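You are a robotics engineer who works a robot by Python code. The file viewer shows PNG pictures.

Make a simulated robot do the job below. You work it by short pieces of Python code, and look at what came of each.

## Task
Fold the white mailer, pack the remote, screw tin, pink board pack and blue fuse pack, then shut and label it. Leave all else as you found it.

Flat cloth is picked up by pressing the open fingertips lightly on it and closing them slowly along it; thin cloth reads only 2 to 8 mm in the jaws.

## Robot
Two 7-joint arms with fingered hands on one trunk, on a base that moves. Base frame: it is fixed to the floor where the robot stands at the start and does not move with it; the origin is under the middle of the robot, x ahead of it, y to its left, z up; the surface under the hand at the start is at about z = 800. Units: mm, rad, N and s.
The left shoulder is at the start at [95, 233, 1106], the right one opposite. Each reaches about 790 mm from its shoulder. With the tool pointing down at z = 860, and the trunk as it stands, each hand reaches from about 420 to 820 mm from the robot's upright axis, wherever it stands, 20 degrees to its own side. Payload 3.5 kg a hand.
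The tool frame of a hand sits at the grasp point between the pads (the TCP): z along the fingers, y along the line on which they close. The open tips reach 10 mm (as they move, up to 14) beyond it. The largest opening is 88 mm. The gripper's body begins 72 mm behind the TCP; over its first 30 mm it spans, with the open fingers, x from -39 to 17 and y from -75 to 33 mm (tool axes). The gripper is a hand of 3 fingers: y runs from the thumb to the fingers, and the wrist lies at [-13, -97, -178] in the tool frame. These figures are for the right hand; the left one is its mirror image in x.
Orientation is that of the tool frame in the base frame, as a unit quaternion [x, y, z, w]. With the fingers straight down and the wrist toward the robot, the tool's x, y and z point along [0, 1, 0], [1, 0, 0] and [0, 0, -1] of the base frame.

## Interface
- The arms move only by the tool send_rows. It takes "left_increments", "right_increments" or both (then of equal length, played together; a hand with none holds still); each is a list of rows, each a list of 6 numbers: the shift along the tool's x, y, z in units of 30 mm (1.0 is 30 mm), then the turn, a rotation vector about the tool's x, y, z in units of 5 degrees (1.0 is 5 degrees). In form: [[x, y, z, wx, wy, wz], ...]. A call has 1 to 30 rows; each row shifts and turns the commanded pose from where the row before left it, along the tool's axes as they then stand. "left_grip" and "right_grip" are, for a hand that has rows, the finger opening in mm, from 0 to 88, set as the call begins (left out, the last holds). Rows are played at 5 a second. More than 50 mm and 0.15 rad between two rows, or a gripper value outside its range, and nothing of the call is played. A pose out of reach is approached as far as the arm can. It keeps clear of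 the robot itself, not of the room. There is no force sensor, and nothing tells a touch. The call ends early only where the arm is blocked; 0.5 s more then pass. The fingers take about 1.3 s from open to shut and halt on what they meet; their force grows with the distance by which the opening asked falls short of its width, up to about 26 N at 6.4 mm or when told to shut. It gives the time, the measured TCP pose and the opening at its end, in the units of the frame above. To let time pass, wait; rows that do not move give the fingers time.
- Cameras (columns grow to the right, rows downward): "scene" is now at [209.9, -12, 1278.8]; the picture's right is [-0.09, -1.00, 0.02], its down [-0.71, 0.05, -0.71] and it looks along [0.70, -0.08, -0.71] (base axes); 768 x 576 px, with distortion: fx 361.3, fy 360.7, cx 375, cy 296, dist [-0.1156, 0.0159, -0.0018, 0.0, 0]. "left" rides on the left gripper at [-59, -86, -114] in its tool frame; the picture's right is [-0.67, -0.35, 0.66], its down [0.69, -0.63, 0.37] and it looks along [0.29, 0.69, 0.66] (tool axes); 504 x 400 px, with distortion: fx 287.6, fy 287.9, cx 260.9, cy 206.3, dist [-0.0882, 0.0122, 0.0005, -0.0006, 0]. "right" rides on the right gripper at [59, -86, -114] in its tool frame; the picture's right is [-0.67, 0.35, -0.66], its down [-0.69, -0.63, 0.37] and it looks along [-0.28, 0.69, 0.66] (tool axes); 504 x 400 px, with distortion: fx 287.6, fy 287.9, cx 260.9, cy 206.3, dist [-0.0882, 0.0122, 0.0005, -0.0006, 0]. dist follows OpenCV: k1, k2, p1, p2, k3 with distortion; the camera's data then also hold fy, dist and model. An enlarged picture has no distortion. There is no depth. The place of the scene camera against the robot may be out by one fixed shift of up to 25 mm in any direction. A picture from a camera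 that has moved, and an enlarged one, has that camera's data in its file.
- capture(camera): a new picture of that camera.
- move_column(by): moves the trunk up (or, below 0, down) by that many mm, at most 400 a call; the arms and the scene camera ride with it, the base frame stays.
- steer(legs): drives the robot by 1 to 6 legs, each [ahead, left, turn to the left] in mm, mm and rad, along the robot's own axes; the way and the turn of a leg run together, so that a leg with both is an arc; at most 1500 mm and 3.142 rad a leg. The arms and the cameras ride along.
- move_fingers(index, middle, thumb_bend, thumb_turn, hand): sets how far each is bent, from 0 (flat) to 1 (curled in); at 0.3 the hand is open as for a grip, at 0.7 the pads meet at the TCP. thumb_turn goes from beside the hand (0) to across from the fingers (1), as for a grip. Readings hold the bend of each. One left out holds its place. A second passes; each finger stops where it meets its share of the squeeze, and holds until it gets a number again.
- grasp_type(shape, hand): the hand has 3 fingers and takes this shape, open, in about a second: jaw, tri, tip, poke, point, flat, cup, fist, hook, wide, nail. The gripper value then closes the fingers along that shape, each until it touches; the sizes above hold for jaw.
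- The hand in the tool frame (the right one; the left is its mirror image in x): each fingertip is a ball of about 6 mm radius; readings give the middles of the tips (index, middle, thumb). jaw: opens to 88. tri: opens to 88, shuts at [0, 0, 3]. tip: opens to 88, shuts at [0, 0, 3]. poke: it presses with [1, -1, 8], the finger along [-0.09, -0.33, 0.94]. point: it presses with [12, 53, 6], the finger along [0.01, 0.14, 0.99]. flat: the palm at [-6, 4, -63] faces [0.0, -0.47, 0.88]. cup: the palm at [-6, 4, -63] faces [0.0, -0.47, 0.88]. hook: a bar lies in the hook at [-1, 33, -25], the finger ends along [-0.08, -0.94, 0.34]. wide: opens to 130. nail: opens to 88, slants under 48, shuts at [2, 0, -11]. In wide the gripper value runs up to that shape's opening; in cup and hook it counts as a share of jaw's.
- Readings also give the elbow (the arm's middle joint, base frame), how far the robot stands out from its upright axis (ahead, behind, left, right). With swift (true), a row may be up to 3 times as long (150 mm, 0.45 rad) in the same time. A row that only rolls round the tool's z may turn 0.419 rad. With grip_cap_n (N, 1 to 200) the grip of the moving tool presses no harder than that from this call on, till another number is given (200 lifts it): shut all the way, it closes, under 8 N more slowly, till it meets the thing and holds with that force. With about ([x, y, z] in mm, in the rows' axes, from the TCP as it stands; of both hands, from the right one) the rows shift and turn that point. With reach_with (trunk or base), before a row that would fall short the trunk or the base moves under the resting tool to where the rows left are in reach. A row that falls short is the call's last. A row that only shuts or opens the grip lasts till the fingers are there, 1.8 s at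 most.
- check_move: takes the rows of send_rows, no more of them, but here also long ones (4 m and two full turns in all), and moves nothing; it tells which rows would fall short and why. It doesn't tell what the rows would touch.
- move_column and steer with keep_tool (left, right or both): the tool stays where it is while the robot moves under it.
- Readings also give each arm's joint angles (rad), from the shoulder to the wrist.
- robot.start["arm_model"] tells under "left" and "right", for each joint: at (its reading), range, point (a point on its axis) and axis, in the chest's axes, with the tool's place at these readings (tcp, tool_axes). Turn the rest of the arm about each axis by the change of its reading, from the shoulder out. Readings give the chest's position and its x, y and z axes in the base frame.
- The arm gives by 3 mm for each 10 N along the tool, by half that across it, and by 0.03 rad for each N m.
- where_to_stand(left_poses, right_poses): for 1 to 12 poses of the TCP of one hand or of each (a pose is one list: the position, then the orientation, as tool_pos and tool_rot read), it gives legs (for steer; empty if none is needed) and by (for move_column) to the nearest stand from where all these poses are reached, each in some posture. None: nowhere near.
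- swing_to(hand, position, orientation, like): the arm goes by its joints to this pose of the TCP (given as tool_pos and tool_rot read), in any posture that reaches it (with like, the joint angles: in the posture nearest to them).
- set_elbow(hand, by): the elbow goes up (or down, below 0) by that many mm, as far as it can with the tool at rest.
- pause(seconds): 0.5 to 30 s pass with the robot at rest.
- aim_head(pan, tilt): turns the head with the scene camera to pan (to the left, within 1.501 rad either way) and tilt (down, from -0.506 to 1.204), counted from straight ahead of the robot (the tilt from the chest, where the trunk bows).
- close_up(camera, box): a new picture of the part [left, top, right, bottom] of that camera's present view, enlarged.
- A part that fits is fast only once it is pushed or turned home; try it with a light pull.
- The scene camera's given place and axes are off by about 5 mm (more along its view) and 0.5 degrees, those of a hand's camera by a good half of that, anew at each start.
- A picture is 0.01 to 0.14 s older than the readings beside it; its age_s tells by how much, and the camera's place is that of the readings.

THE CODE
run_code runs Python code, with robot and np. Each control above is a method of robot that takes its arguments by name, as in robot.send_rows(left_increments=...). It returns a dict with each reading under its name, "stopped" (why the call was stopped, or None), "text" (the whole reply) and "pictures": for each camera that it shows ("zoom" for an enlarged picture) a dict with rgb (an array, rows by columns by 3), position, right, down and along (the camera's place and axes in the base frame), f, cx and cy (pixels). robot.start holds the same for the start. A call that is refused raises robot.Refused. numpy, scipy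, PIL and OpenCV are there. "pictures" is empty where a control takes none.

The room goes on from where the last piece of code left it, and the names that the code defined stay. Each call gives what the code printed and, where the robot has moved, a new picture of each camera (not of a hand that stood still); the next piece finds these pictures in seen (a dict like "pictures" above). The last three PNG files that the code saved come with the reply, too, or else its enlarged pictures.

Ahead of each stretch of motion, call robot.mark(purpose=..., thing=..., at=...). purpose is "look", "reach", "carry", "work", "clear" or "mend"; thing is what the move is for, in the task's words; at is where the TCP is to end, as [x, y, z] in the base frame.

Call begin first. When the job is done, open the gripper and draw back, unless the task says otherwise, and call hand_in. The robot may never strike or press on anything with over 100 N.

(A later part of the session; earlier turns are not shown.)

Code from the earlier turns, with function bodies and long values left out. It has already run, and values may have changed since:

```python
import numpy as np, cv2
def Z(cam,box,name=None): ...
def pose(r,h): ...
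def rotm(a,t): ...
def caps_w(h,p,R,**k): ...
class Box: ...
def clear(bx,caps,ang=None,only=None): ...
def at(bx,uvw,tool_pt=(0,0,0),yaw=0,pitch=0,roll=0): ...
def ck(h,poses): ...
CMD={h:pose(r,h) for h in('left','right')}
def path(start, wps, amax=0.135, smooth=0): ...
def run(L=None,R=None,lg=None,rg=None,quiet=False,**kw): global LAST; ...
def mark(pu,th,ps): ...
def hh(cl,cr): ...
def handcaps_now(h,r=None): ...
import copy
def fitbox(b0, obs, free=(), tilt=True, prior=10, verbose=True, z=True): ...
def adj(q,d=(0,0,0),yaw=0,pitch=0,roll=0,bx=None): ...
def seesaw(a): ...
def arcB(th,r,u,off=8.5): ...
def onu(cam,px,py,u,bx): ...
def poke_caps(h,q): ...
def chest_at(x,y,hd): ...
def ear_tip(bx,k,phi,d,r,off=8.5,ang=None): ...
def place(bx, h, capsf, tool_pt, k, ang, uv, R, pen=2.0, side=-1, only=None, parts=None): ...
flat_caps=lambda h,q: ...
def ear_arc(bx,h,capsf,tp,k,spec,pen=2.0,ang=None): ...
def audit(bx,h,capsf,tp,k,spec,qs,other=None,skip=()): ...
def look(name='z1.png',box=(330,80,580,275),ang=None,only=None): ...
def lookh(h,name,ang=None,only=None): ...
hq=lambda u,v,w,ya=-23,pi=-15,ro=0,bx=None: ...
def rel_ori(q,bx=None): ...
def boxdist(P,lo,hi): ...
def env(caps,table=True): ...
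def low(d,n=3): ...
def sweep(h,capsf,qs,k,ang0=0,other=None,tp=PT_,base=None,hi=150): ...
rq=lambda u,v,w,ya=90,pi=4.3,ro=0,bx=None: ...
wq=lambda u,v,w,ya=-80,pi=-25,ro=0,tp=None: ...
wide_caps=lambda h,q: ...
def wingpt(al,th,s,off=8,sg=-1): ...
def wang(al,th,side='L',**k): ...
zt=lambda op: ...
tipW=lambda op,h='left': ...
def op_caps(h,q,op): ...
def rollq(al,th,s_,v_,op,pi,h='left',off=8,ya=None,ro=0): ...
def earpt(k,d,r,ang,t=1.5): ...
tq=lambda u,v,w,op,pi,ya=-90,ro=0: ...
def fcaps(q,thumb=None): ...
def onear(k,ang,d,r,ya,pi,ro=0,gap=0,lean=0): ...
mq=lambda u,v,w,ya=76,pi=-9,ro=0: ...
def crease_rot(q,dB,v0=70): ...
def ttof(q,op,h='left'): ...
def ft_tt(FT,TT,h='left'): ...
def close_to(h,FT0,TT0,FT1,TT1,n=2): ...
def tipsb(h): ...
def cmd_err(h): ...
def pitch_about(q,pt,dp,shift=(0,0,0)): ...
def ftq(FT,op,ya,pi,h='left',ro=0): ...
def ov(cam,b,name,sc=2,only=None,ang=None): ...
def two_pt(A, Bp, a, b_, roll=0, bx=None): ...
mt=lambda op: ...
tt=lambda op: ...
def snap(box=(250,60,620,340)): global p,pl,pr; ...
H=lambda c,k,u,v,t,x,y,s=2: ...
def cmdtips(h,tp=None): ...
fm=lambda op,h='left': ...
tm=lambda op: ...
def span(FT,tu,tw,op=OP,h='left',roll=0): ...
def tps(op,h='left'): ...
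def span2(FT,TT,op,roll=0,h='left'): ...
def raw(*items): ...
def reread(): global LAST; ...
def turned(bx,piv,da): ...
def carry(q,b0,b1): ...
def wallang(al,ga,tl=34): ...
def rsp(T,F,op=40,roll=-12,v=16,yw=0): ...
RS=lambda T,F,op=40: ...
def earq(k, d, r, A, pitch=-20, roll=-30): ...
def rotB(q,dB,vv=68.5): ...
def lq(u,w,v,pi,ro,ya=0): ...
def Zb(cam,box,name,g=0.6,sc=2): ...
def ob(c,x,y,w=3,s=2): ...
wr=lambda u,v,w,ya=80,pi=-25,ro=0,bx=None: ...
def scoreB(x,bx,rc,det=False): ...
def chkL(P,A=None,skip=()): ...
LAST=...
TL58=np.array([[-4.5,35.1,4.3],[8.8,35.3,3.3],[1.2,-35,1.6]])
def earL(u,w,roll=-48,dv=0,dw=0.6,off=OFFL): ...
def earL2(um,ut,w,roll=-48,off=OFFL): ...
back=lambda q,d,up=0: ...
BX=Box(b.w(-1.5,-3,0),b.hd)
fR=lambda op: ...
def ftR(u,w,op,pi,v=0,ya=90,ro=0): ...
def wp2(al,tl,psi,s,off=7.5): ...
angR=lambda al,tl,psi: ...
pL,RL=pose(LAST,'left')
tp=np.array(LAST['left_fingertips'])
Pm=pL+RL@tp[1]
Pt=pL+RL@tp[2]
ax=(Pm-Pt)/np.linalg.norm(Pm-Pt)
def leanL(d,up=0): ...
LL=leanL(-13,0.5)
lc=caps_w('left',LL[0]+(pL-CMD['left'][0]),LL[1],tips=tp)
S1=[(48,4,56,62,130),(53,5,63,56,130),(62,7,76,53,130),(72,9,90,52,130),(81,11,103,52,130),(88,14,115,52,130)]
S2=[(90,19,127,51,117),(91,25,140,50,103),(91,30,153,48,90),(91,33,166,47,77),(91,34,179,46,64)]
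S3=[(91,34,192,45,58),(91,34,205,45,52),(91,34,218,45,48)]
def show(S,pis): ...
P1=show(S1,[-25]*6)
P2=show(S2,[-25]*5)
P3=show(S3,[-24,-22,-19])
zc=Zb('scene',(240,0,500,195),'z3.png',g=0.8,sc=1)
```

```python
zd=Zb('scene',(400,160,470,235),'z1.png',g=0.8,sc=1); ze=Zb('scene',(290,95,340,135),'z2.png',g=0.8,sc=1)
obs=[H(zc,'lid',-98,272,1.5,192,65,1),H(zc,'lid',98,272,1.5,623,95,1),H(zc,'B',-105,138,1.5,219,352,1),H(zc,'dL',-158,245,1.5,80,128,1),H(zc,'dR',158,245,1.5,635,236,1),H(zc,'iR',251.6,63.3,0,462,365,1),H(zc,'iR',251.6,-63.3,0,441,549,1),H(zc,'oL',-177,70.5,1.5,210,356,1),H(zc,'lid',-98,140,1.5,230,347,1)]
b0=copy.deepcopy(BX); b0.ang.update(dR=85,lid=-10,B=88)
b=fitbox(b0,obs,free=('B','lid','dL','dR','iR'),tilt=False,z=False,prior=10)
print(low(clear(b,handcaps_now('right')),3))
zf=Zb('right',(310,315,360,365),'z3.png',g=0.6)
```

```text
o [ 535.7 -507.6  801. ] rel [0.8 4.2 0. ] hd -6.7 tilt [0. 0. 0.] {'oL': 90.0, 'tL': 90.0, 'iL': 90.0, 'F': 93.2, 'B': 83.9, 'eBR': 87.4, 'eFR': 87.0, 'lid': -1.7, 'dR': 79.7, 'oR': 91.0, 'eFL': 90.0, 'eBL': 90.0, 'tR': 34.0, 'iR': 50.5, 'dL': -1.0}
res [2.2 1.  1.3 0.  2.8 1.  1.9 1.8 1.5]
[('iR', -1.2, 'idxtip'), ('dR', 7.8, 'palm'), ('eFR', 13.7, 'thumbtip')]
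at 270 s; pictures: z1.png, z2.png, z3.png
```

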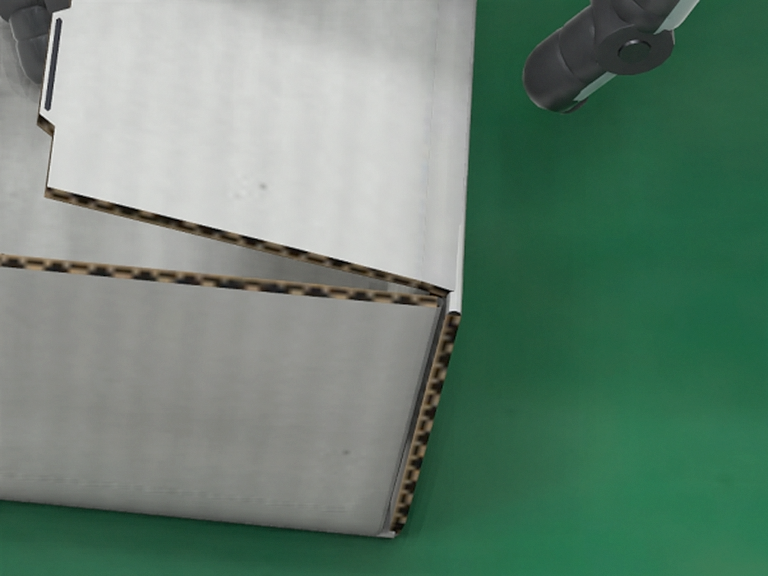

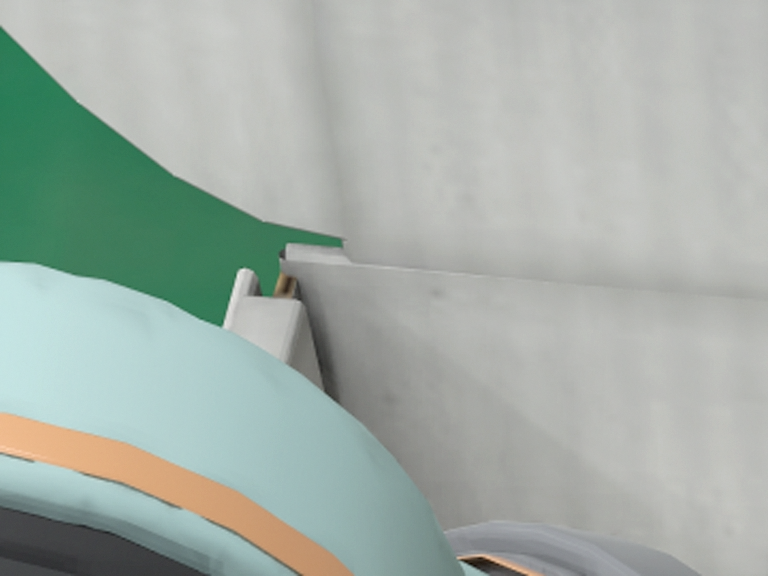

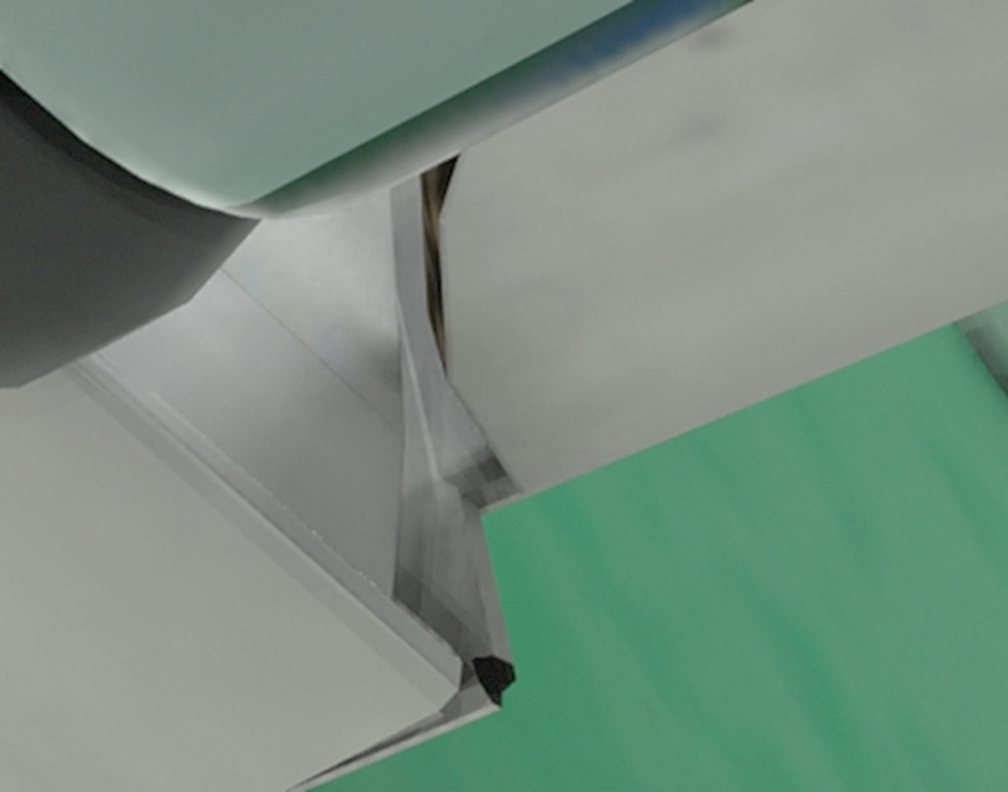

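```python
BX.ang.update(B=86,lid=-3,dR=80)
lc=handcaps_now('left')
Q=[ftR(58,74,58,-24,1),ftR(59.5,63,50,-22,2),ftR(63,52,46,-20,3),ftR(68,42,46,-17,4),ftR(73,34,46,-15,4)]
QF=at(BX,(105,4,23),(0,0,0),90,-9,0)
for q,psi,op in zip(Q+[QF],(192,206,220,232,243,270),(58,50,46,46,46,6)):
    c=caps_w('right',*q,tips=tps(op,'right')); A=angR(91,62,psi); print(BX.b(q[0]),BX.b(q[0]+q[1]@tm(op)),low(clear(BX,c,A),4),hh(c,lc)[0],low(clear(BX,lc,A,['iR']),1)[0][1])
print(ck('right',Q+[QF]))
mark('work','mailer right inner wall down',Q[-1])
run(R=Q,rg=46)
print(tipsb('left'),tipsb('right'))
BX.ang=angR(91,62,243); snap((340,60,560,255))
```

```text
[91.8 -1.2 64.9] [122.3  -1.2  48.2] [('dR', -1.5, 'palm'), ('iR', 1.8, 'idxtip'), ('eFR', 5.9, 'thumbtip'), ('oR', 7.1, 'thumbtip')] 38.5 7.1
[90.  -0.2 56.8] [117.2  -0.2  42.5] [('dR', -0.5, 'palm'), ('iR', 0.9, 'midtip'), ('eFR', 1.2, 'thumbtip'), ('oR', 1.9, 'thumbtip')] 35.5 4.4
[91.8  0.8 47.6] [117.6   0.8  34.9] [('iR', -0.1, 'idxtip'), ('dR', 1.5, 'palm'), ('eFR', 2.2, 'thumbtip'), ('oR', 2.2, 'thumbtip')] 32.3 4.6
[97.   1.8 39.1] [123.5   1.8  27.8] [('iR', -1.6, 'idxtip'), ('dR', 3.4, 'palm'), ('oR', 7.9, 'thumbtip'), ('eFR', 8.1, 'thumbtip')] 30.1 9.1
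[102.1   1.8  32.2] [128.9   1.8  21.7] [('iR', -1.3, 'idxtip'), ('dR', 6.1, 'palm'), ('tR', 13.2, 'idx'), ('oR', 13.3, 'thumbtip')] 30.0 20.1
[105.   4.  23.] [113.4   4.   20.9] [('iR', -3.5, 'idxtip'), ('oR', -2.3, 'thumbtip'), ('eBR', -1.9, 'thumbtip'), ('eFR', 2.2, 'thumbtip')] 42.1 51.4
every row is in reach
left uvw [31.8 -1.4 14.7] err [-2.3 -0.   3.9] rot(deg) [-0.4  0.  -0.1] open 57.8 [0.43, 0.44, 0.44, 0.99] tips [[-5.3, 34.2, 5.1], [9.0, 35.4, 2.6], [0.3, -35.4, 2.3]]
right uvw [100.4   3.9  33.2] err [-1.7  2.1  1. ] rot(deg) [ 0.1  0.1 -0.5] open 46.7 [0.48, 0.49, 0.49, 1.0] tips [[5.0, 29.3, 3.3], [-8.8, 29.4, 2.8], [-0.7, -29.9, 3.5]]
t 271.2 stopped None chest [2.1, -523.4, 1094.8]
[[ 41.6  32.2  15.7]
 [ 28.2  34.9  10.6]
 [ 30.  -36.4   9.9]] [[ 71.2  -0.8  37.6]
 [ 71.3  13.   38.2]
 [128.3   4.4  22. ]]
at 271 s; pictures: scene, right, z1.png, z2.png, z3.png
```

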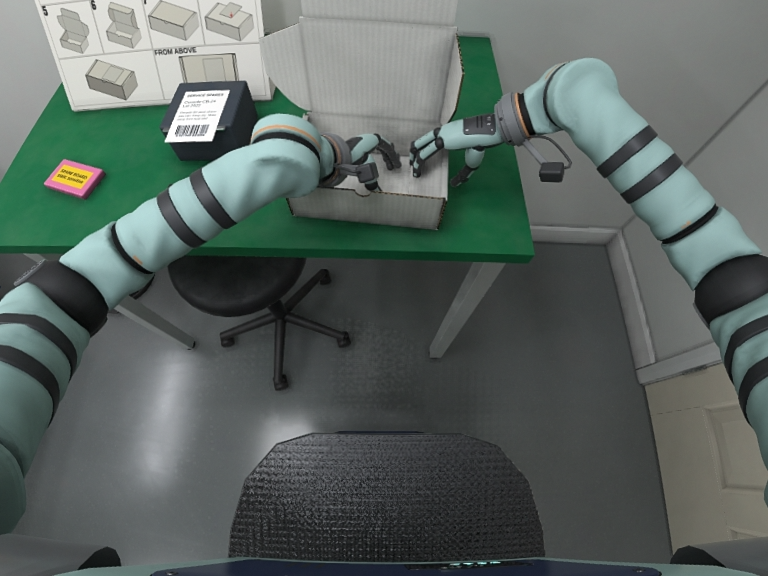

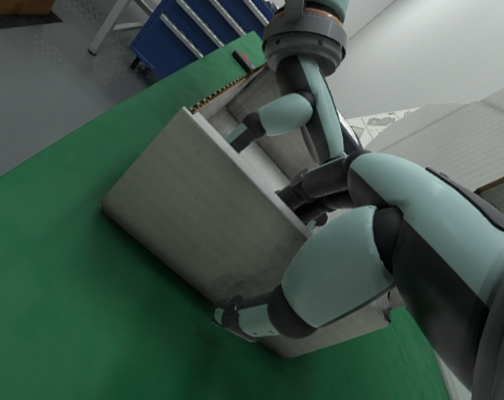

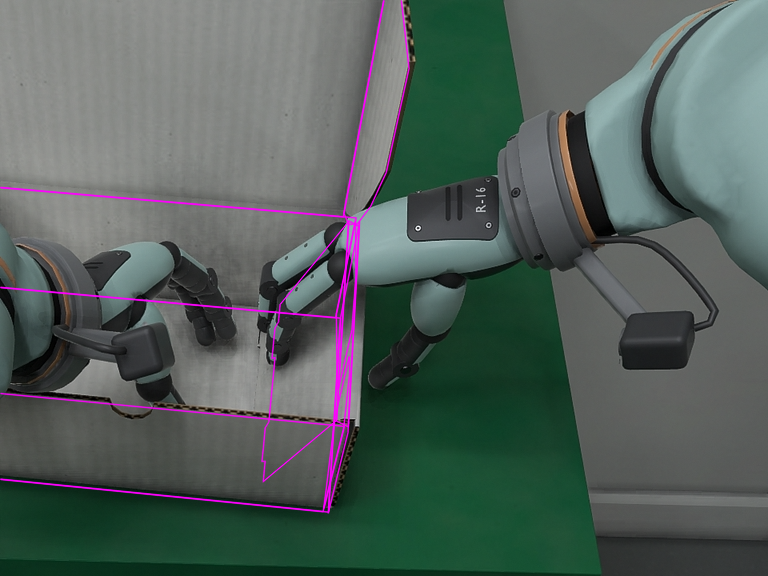

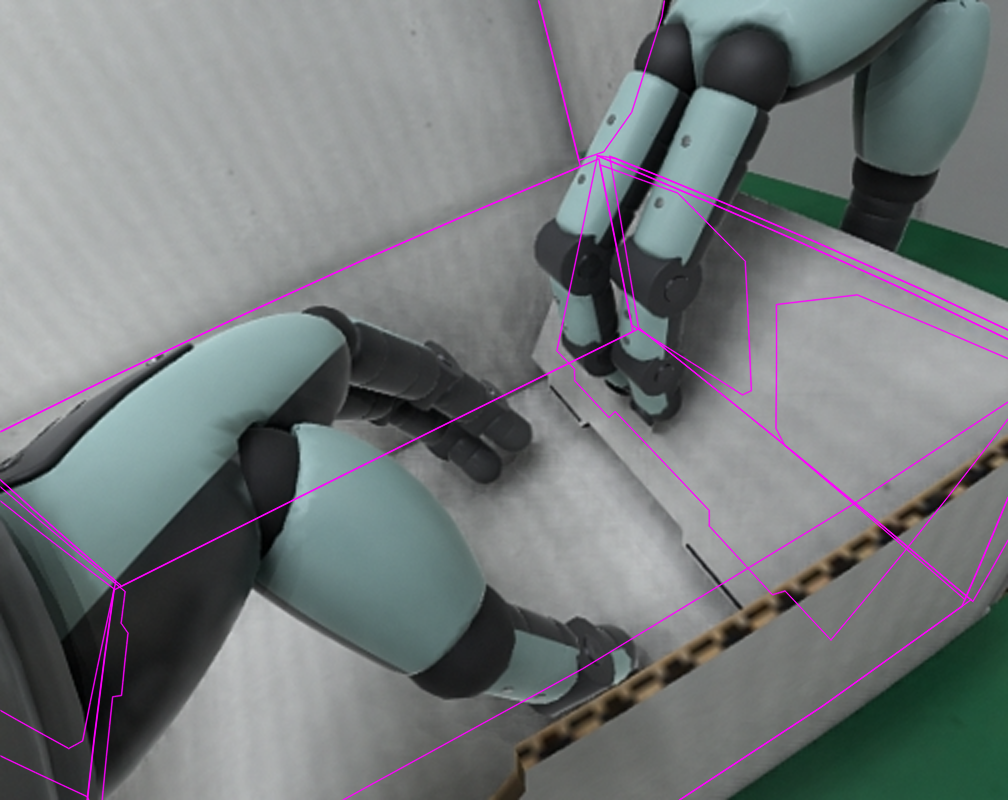

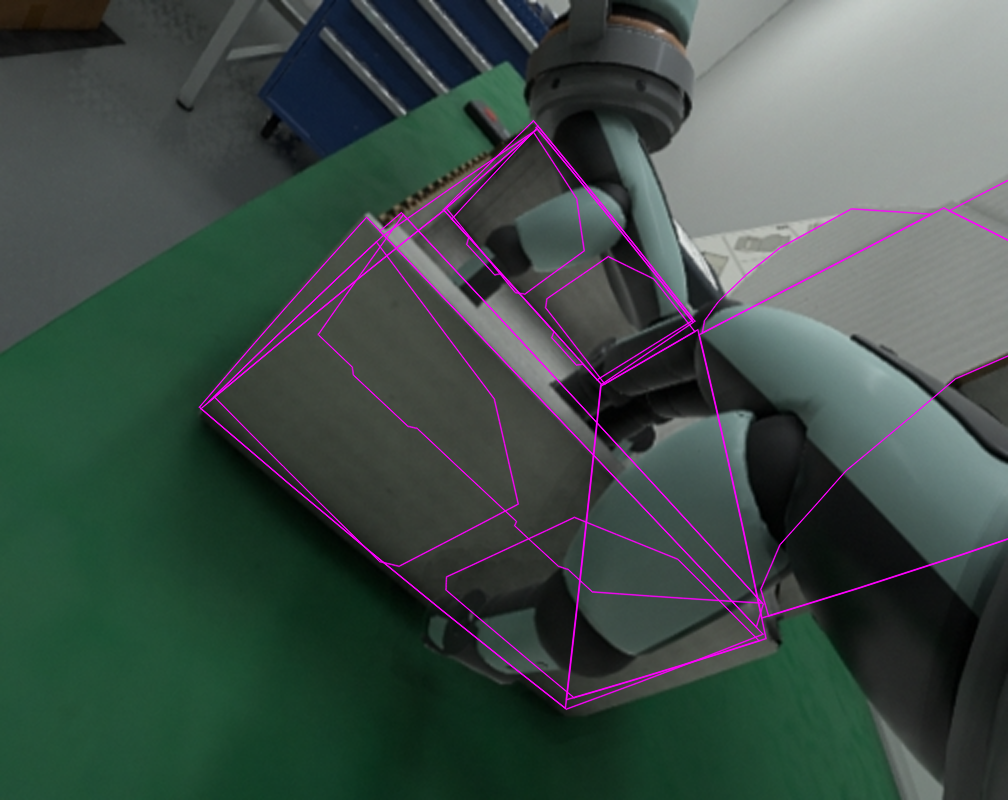

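```python
QF=at(BX,(106,3,24),(0,0,0),90,-10,0)
mark('work','mailer right inner wall against the ears',QF)
run(R=path(CMD['right'],[(QF,3)])+[QF]*2,rg=0)
if LAST['right_opening']>9: run(R=[QF])
print(tipsb('left'),tipsb('right'))
BX.ang=angR(90,75,270); p=Z('scene',(340,60,560,255),'z1.png'); zl=Zb('left',(270,60,504,290),'z2.png',g=0.8); zr=Zb('right',(80,30,420,380),'z3.png',g=0.7)
```

```text
left uvw [32.4 -1.9 15.4] err [-1.7 -0.6  4.6] rot(deg) [-0.5 -0.1 -0. ] open 59.9 [0.43, 0.44, 0.42, 0.99] tips [[-5.3, 34.2, 5.1], [9.0, 35.4, 2.6], [0.3, -35.7, 2.5]]
right uvw [105.5   3.6  24.5] err [-0.5  0.6  0.5] rot(deg) [ 0.   0.  -0.4] open 37.4 [0.44, 0.45, 0.64, 1.0] tips [[4.9, 33.7, 4.1], [-9.0, 32.9, 4.5], [1.3, -13.5, 2.4]]
t 273.0 stopped None chest [2.4, -523.5, 1094.8]
left uvw [33.   0.6 15.4] err [-1.1  1.9  4.6] rot(deg) [-0.5 -0.1 -0.1] open 57.8 [0.43, 0.44, 0.44, 1.0] tips [[-5.3, 34.2, 5.1], [9.0, 35.4, 2.6], [0.7, -36.2, 1.4]]
right uvw [107.7   4.9  22.4] err [ 1.7  1.9 -1.6] rot(deg) [ 0.  -0.2 -0.3] open 28.4 [0.52, 0.52, 0.65, 1.0] tips [[4.9, 24.9, 2.7], [-8.3, 25.4, 1.2], [0.5, -5.7, -0.2]]
t 273.8 stopped None chest [1.6, -524.2, 1094.0]
[[ 42.8  34.2  16.3]
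 [ 29.4  36.8  11.3]
 [ 30.3 -35.3  11.1]] [[ 82.7   0.1  24. ]
 [ 82.5  13.3  25.5]
 [113.4   4.3  21.6]]
at 275 s; pictures: scene, right, z1.png, z2.png, z3.png
```

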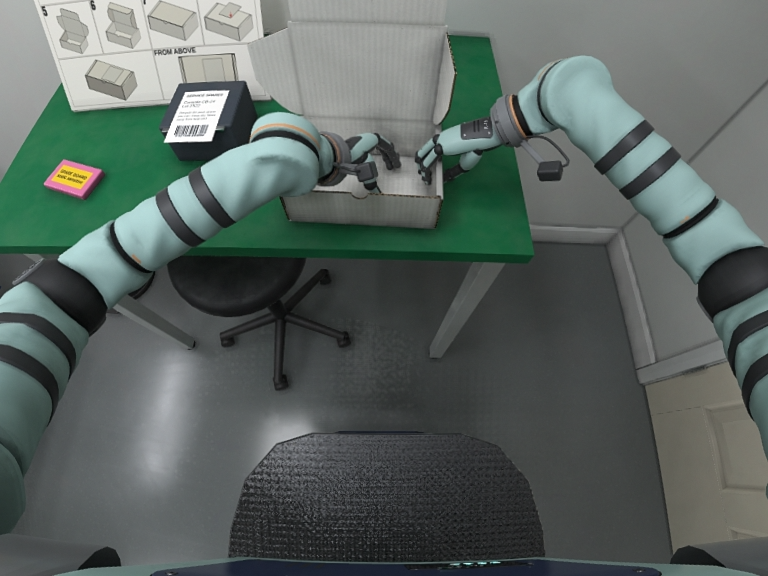

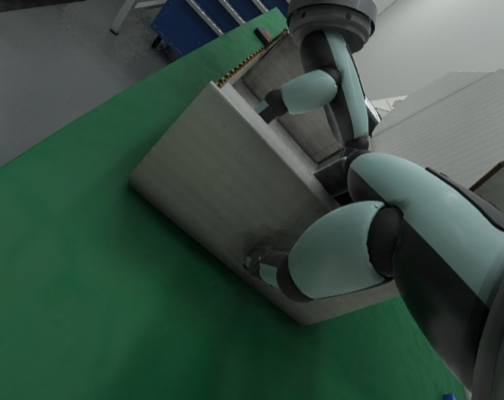

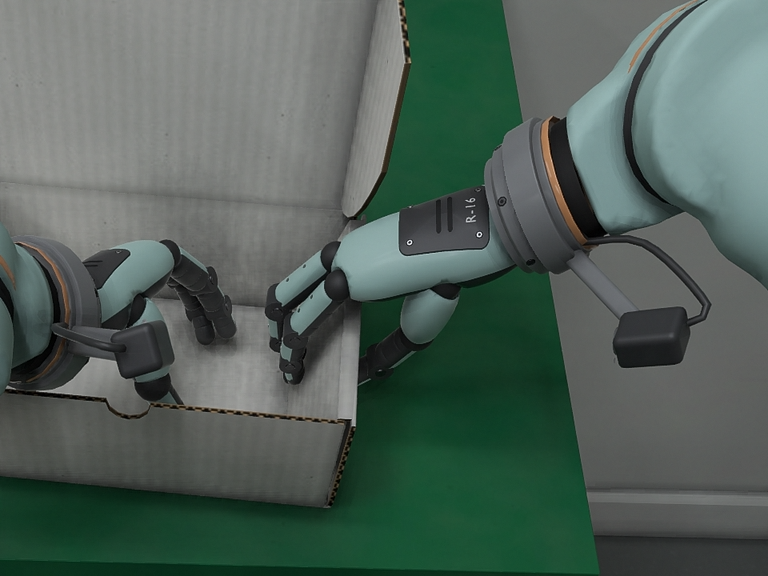

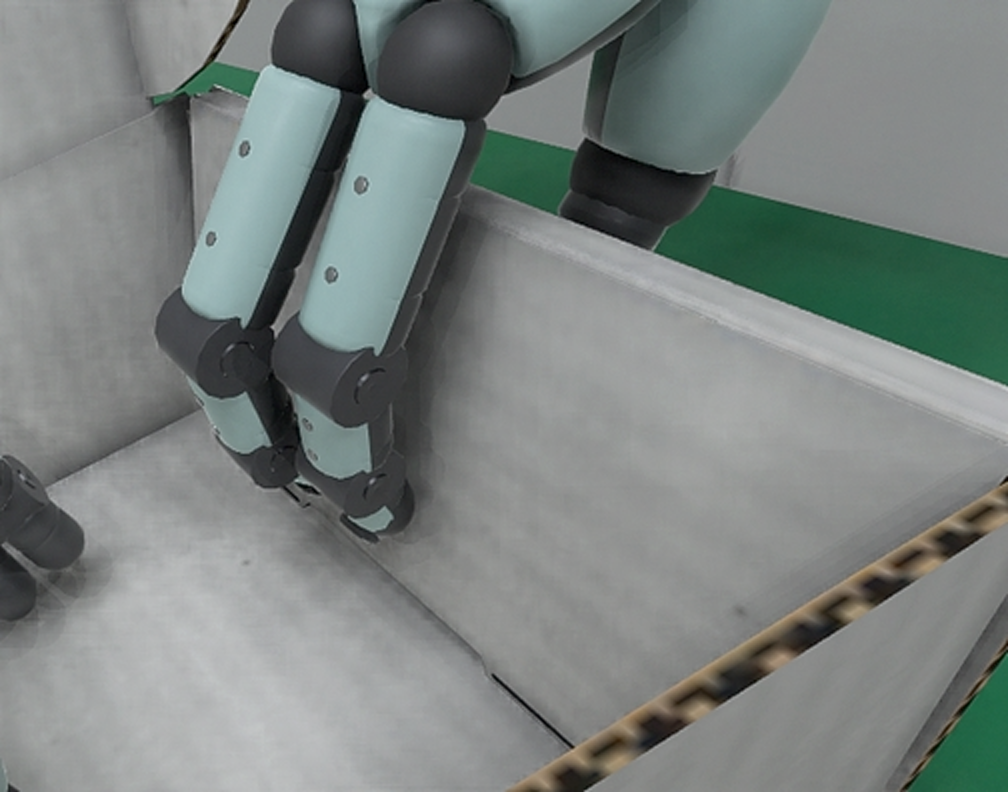

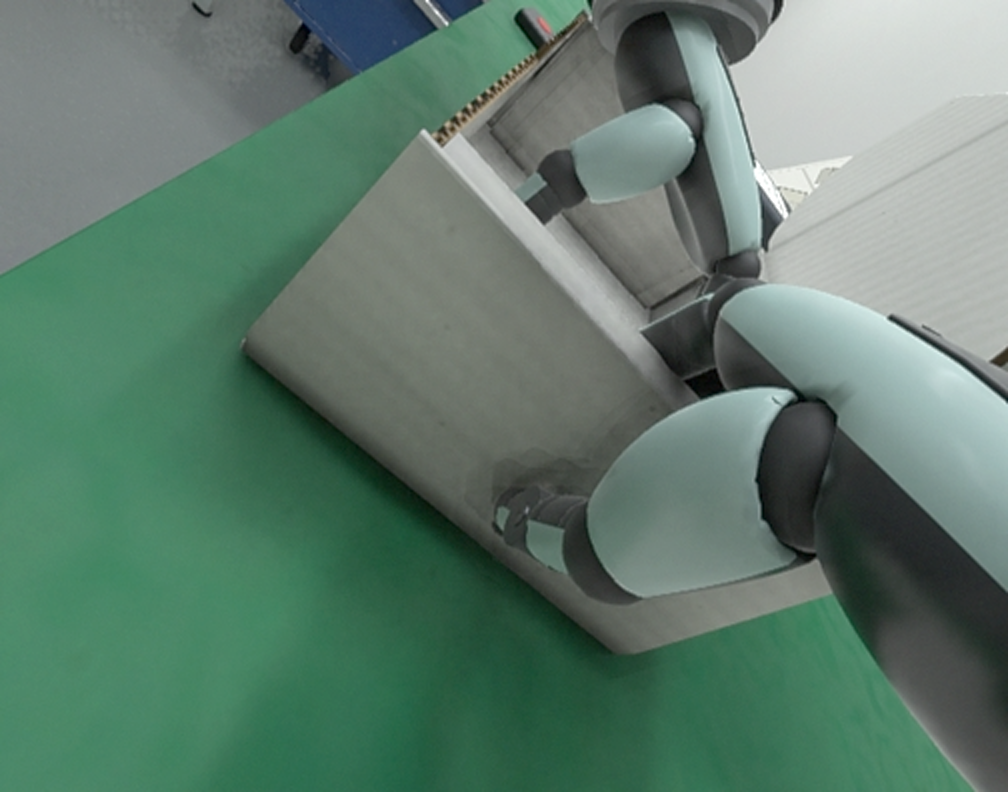

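```python
r=robot.capture(camera='left'); print([ (k,r[k]) for k in r if k in('right_opening','right_bend','right_fingertips','time','right_tool_pos')], list(r.keys())[:12])
zl=Zb('left',(370,220,440,290),'z1.png',g=0.7); zr=Zb('right',(215,70,275,130),'z2.png',g=0.7); zd=Zb('scene',(415,180,455,232),'z3.png',g=0.8,sc=1)
```

```text
[] ['stopped', 'text', 'taken', 'pictures']
at 275 s; pictures: z1.png, z2.png, z3.png
```

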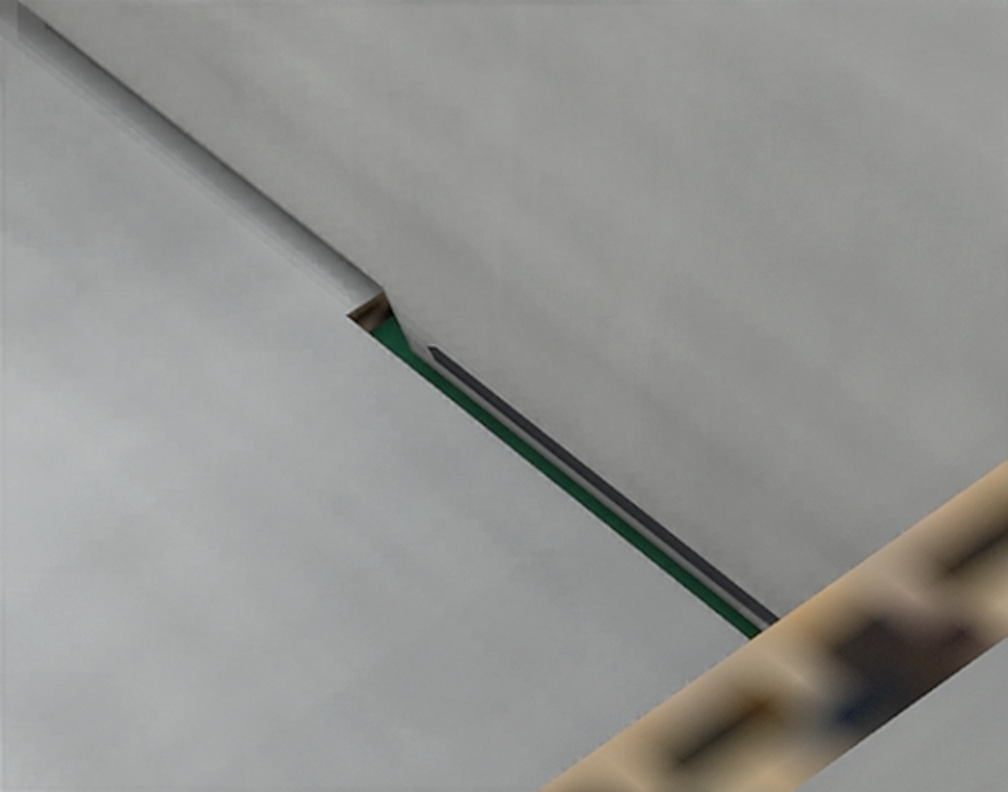

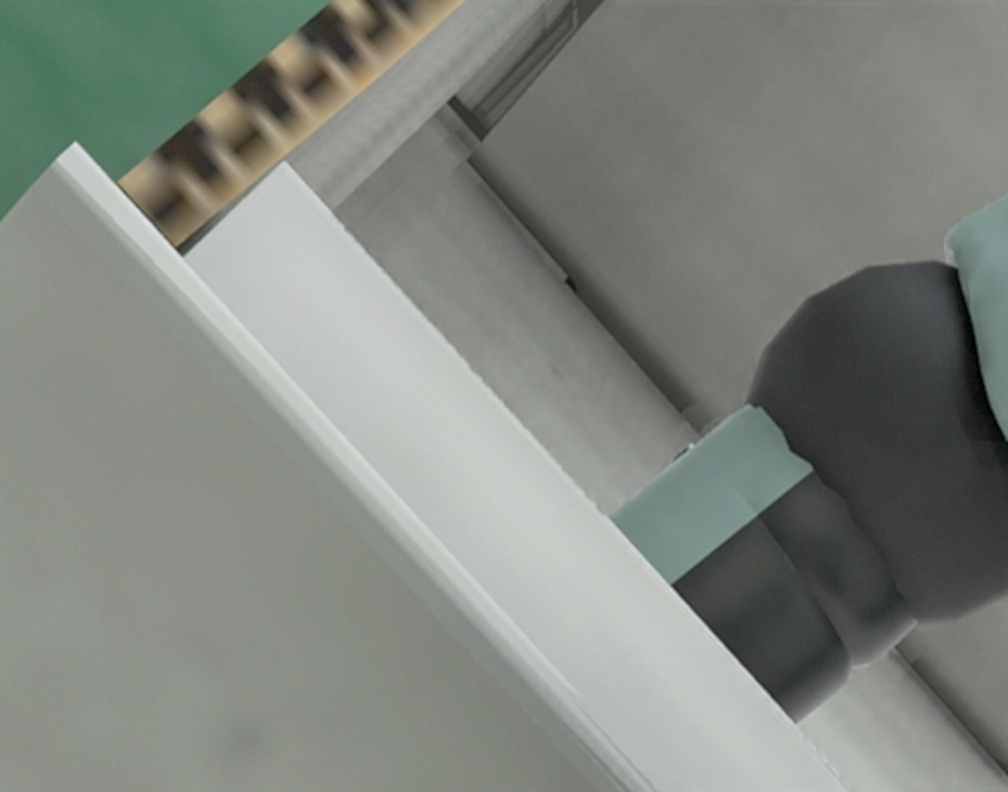

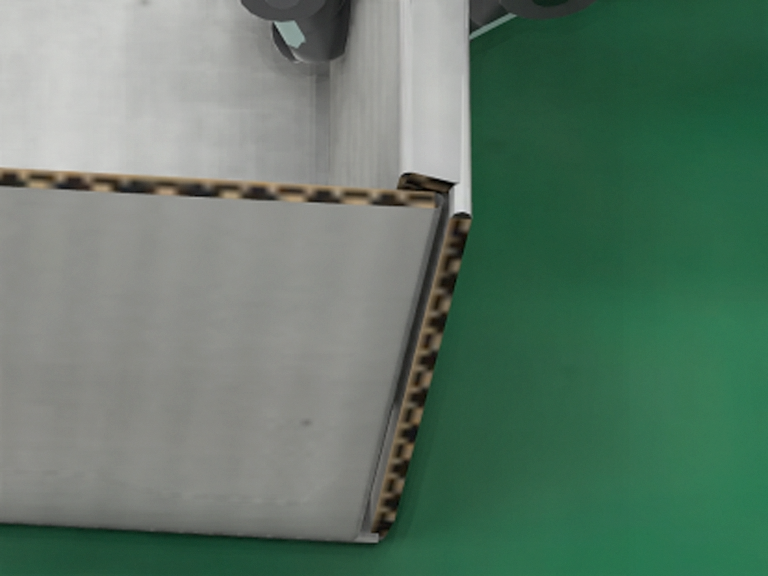

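```python
L0=CMD['left']; oT=(-8,-19,-6)
LU=hq(52,-38,104,-4,-14,-12)
PL=path(L0,[(adj(L0,(-4,0,30)),18),(adj(L0,(0,-4,72)),30),(LU,24)],smooth=1)
rc=caps_w('right',*pose(LAST,'right'),tips=tps(7,'right'))
for q in PL:
    c=caps_w('left',*q,tips=TL58); print(BX.b(q[0]),low(clear(BX,c),2),hh(c,rc))
print(ck('left',PL))
```

```text
[32.1 -1.5 28.8] [('F', 13.3, 'thumb'), ('base', 14.3, 'thumbtip')] (37.7, 'idxtip', 'mid')
[31.7 -2.5 50.3] [('F', 11.1, 'thumb'), ('B', 25.6, 'mid')] (32.4, 'idxtip', 'mid')
[34.  -6.6 72.8] [('F', 13.4, 'thumb'), ('lid', 32.9, 'mid')] (31.3, 'idxtip', 'mid')
[ 38.6 -15.1  88.1] [('F', 13.0, 'thumbtip'), ('lid', 45.0, 'mid')] (28.2, 'idxtip', 'mid')
[ 44.  -26.3  97.1] [('F', 13.4, 'thumbtip'), ('iR', 49.3, 'idxtip')] (26.8, 'idxtip', 'idx')
[ 49.5 -38.  105.1] [('F', 19.2, 'thumbtip'), ('iR', 50.6, 'idxtip')] (26.0, 'idxtip', 'idx')
every row is in reach
at 275 s; pictures: scene
```

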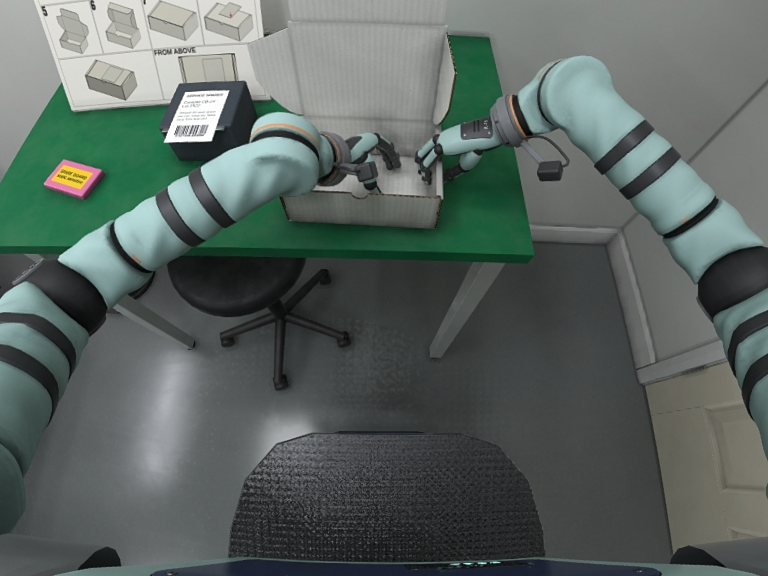

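```python
mark('reach','mailer right inner wall top',LU)
run(L=PL,quiet=True)
LAST=robot.grasp_type(shape='poke',hand='left')
run(R=[CMD['right']],grip_cap_n=12)
print(tipsb('left'),tipsb('right'))
za=Zb('scene',(385,120,505,235),'z1.png',g=0.8,sc=1); zl=Zb('left',(240,100,504,400),'z2.png',g=0.8); zc=Zb('scene',(240,0,500,195),'z3.png',g=0.8,sc=1)
```

```text
left uvw [ 47.  -37.2 103.9] err [-2.5  0.8 -1.2] rot(deg) [ 0.1 -0.3 -0.1] open 0.3 [0.71, 0.93, 1.0, 1.0] tips [[-1.7, -0.9, 1.9], [6.6, -3.4, -39.2], [-4.4, -2.1, -34.4]]
right uvw [106.    4.8  23.7] err [ 0.   1.8 -0.3] rot(deg) [-0.1 -0.2 -0.2] open 13.1 [0.59, 0.6, 0.71, 1.0] tips [[5.1, 19.0, 2.7], [-9.2, 19.8, 0.8], [0.5, 0.8, 0.9]]
t 279.2 stopped None chest [3.4, -522.9, 1095.4]
[[ 49.1 -37.9 102.2]
 [ 31.4 -48.4 138.8]
 [ 43.3 -47.4 136.9]] [[ 86.8  -0.2  24.3]
 [ 86.4  14.1  26.3]
 [105.1   4.4  22.9]]
at 279 s; pictures: scene, right, left, z1.png, z2.png, z3.png
```

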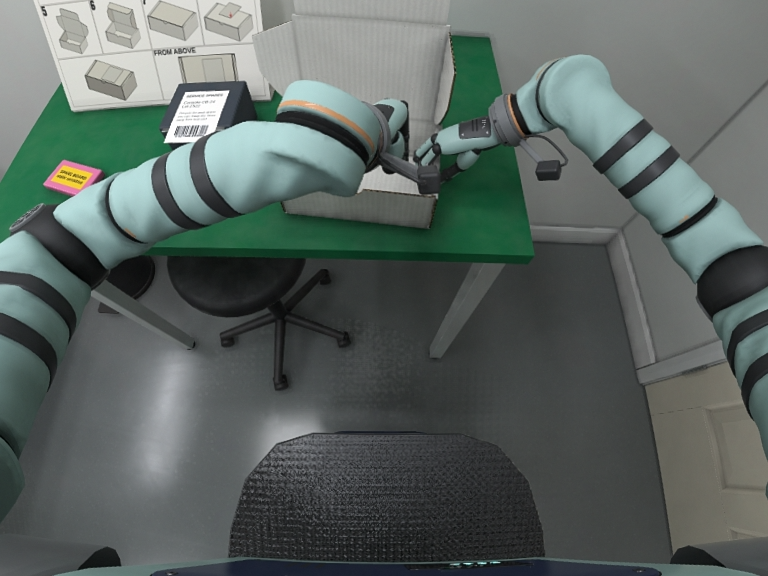

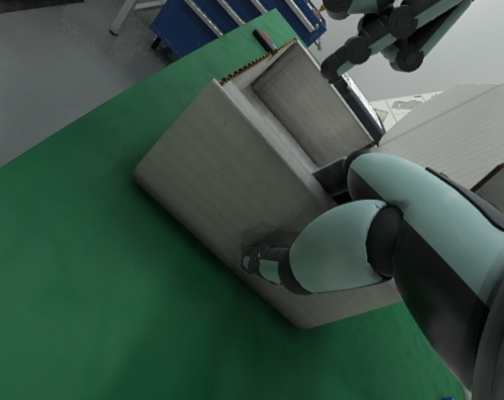

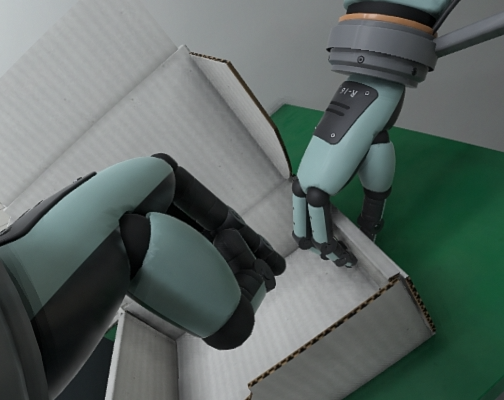

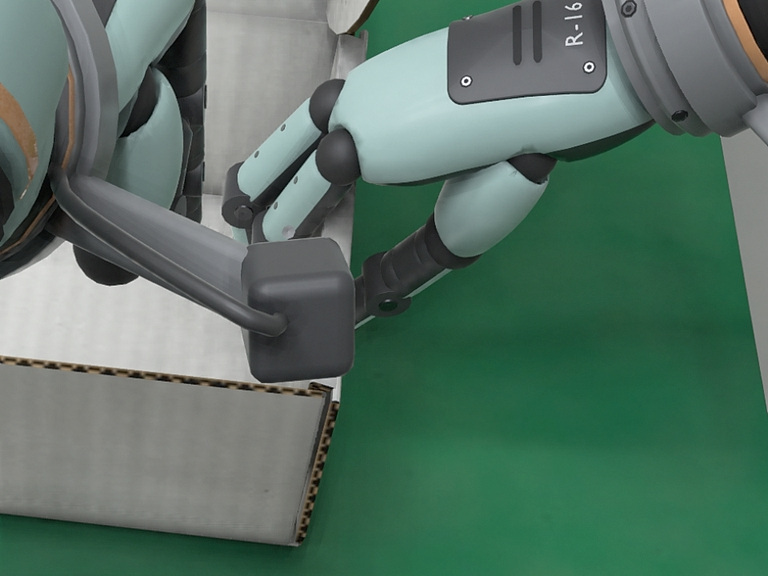

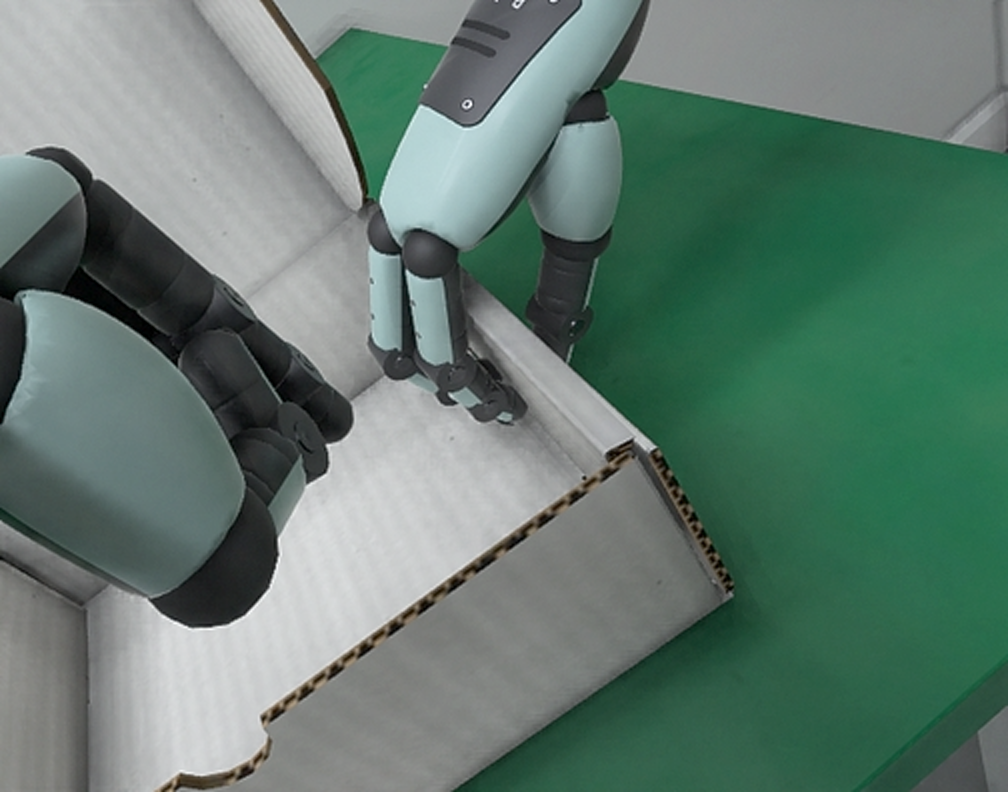

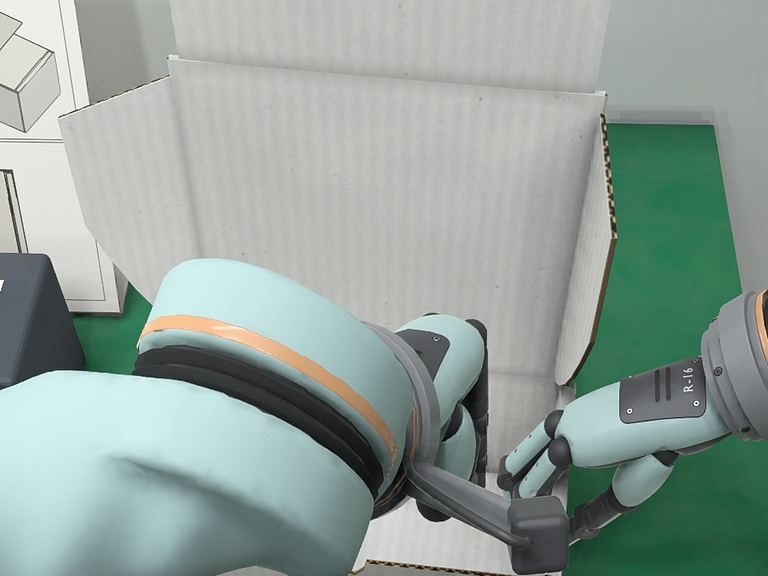

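```python
b0=Box(BX.w(-9,0,0),BX.hd); b0.ang=angR(90,72,270)
obs=[H(za,'F',105,-138,1.5,325,393,1),H(za,'oR',108,-70.5,0,300,544,1),H(za,'oR',177.2,-70.5,1.5,335,403,1),H(zc,'lid',-98,272,1.5,172,58,1),H(zc,'lid',98,272,1.5,604,94,1),H(zc,'dR',158,245,1.5,614,236,1),H(zc,'dL',-158,245,1.5,59,118,1)]
b=fitbox(b0,obs,free=('F','B','lid','dR','dL'),tilt=False,z=False,prior=5)
obs2=[H(zl,'F',105,-138,1.5,631,455),H(zl,'oR',108,-70.5,0,733,594),H(zl,'oR',177.2,-70.5,1.5,657,451),H(zl,'base',-100.5,68.5,3,86,606),H(zl,'base',102,-22.3,3,586,477)]
b2=fitbox(b,obs2,free=('F',),tilt=False,z=False,prior=5)
for bb in (b,b2): print([bb.b(pose(LAST,h)[0]+pose(LAST,h)[1]@t) for h in('left','right') for t in LAST[h+'_fingertips']])
```

```text
o [ 539.8 -497.9  801. ] rel [-0.3  7.   0. ] hd -7.8 tilt [0. 0. 0.] {'oL': 90.0, 'tL': 90.0, 'iL': 90.0, 'F': 92.2, 'B': 81.8, 'eBR': 87.4, 'eFR': 87.0, 'lid': 1.9, 'dR': 78.7, 'oR': 90.0, 'eFL': 90.0, 'eBL': 90.0, 'tR': 72.0, 'iR': 108.0, 'dL': -1.7}
res [1.3 0.6 1.4 3.3 1.3 1.6 4. ]
o [ 531.9 -494.2  801. ] rel [-2.7 -8.4  0. ] hd -7.0 tilt [0. 0. 0.] {'oL': 90.0, 'tL': 90.0, 'iL': 90.0, 'F': 92.0, 'B': 81.8, 'eBR': 87.4, 'eFR': 87.0, 'lid': 1.9, 'dR': 78.7, 'oR': 90.0, 'eFL': 90.0, 'eBL': 90.0, 'tR': 72.0, 'iR': 108.0, 'dL': -1.7}
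res [1.1 1.2 2.4 1.4 1.2]
[array([ 58.9, -44.3, 102.2]), array([ 41.3, -55. , 138.8]), array([ 53.2, -53.9, 136.9]), array([96.2, -6.2, 24.3]), array([95.7,  8.1, 26.3]), array([114.4,  -1.5,  22.9])]
[array([ 61. , -36.8, 102.2]), array([ 43.3, -47.3, 138.8]), array([ 55.2, -46.3, 136.9]), array([98.9,  0.7, 24.3]), array([98.6, 15.1, 26.3]), array([117.2,   5.2,  22.9])]
at 279 s; pictures: none, as the robot has not moved
```

```python
z1=Zb('left',(268,150,318,200),'z1.png',g=0.7); z2=Zb('left',(100,285,150,335),'z2.png',g=0.7); z3=Zb('right',(340,100,400,160),'z3.png',g=0.7)
```

```text
at 279 s; pictures: z1.png, z2.png, z3.png
```

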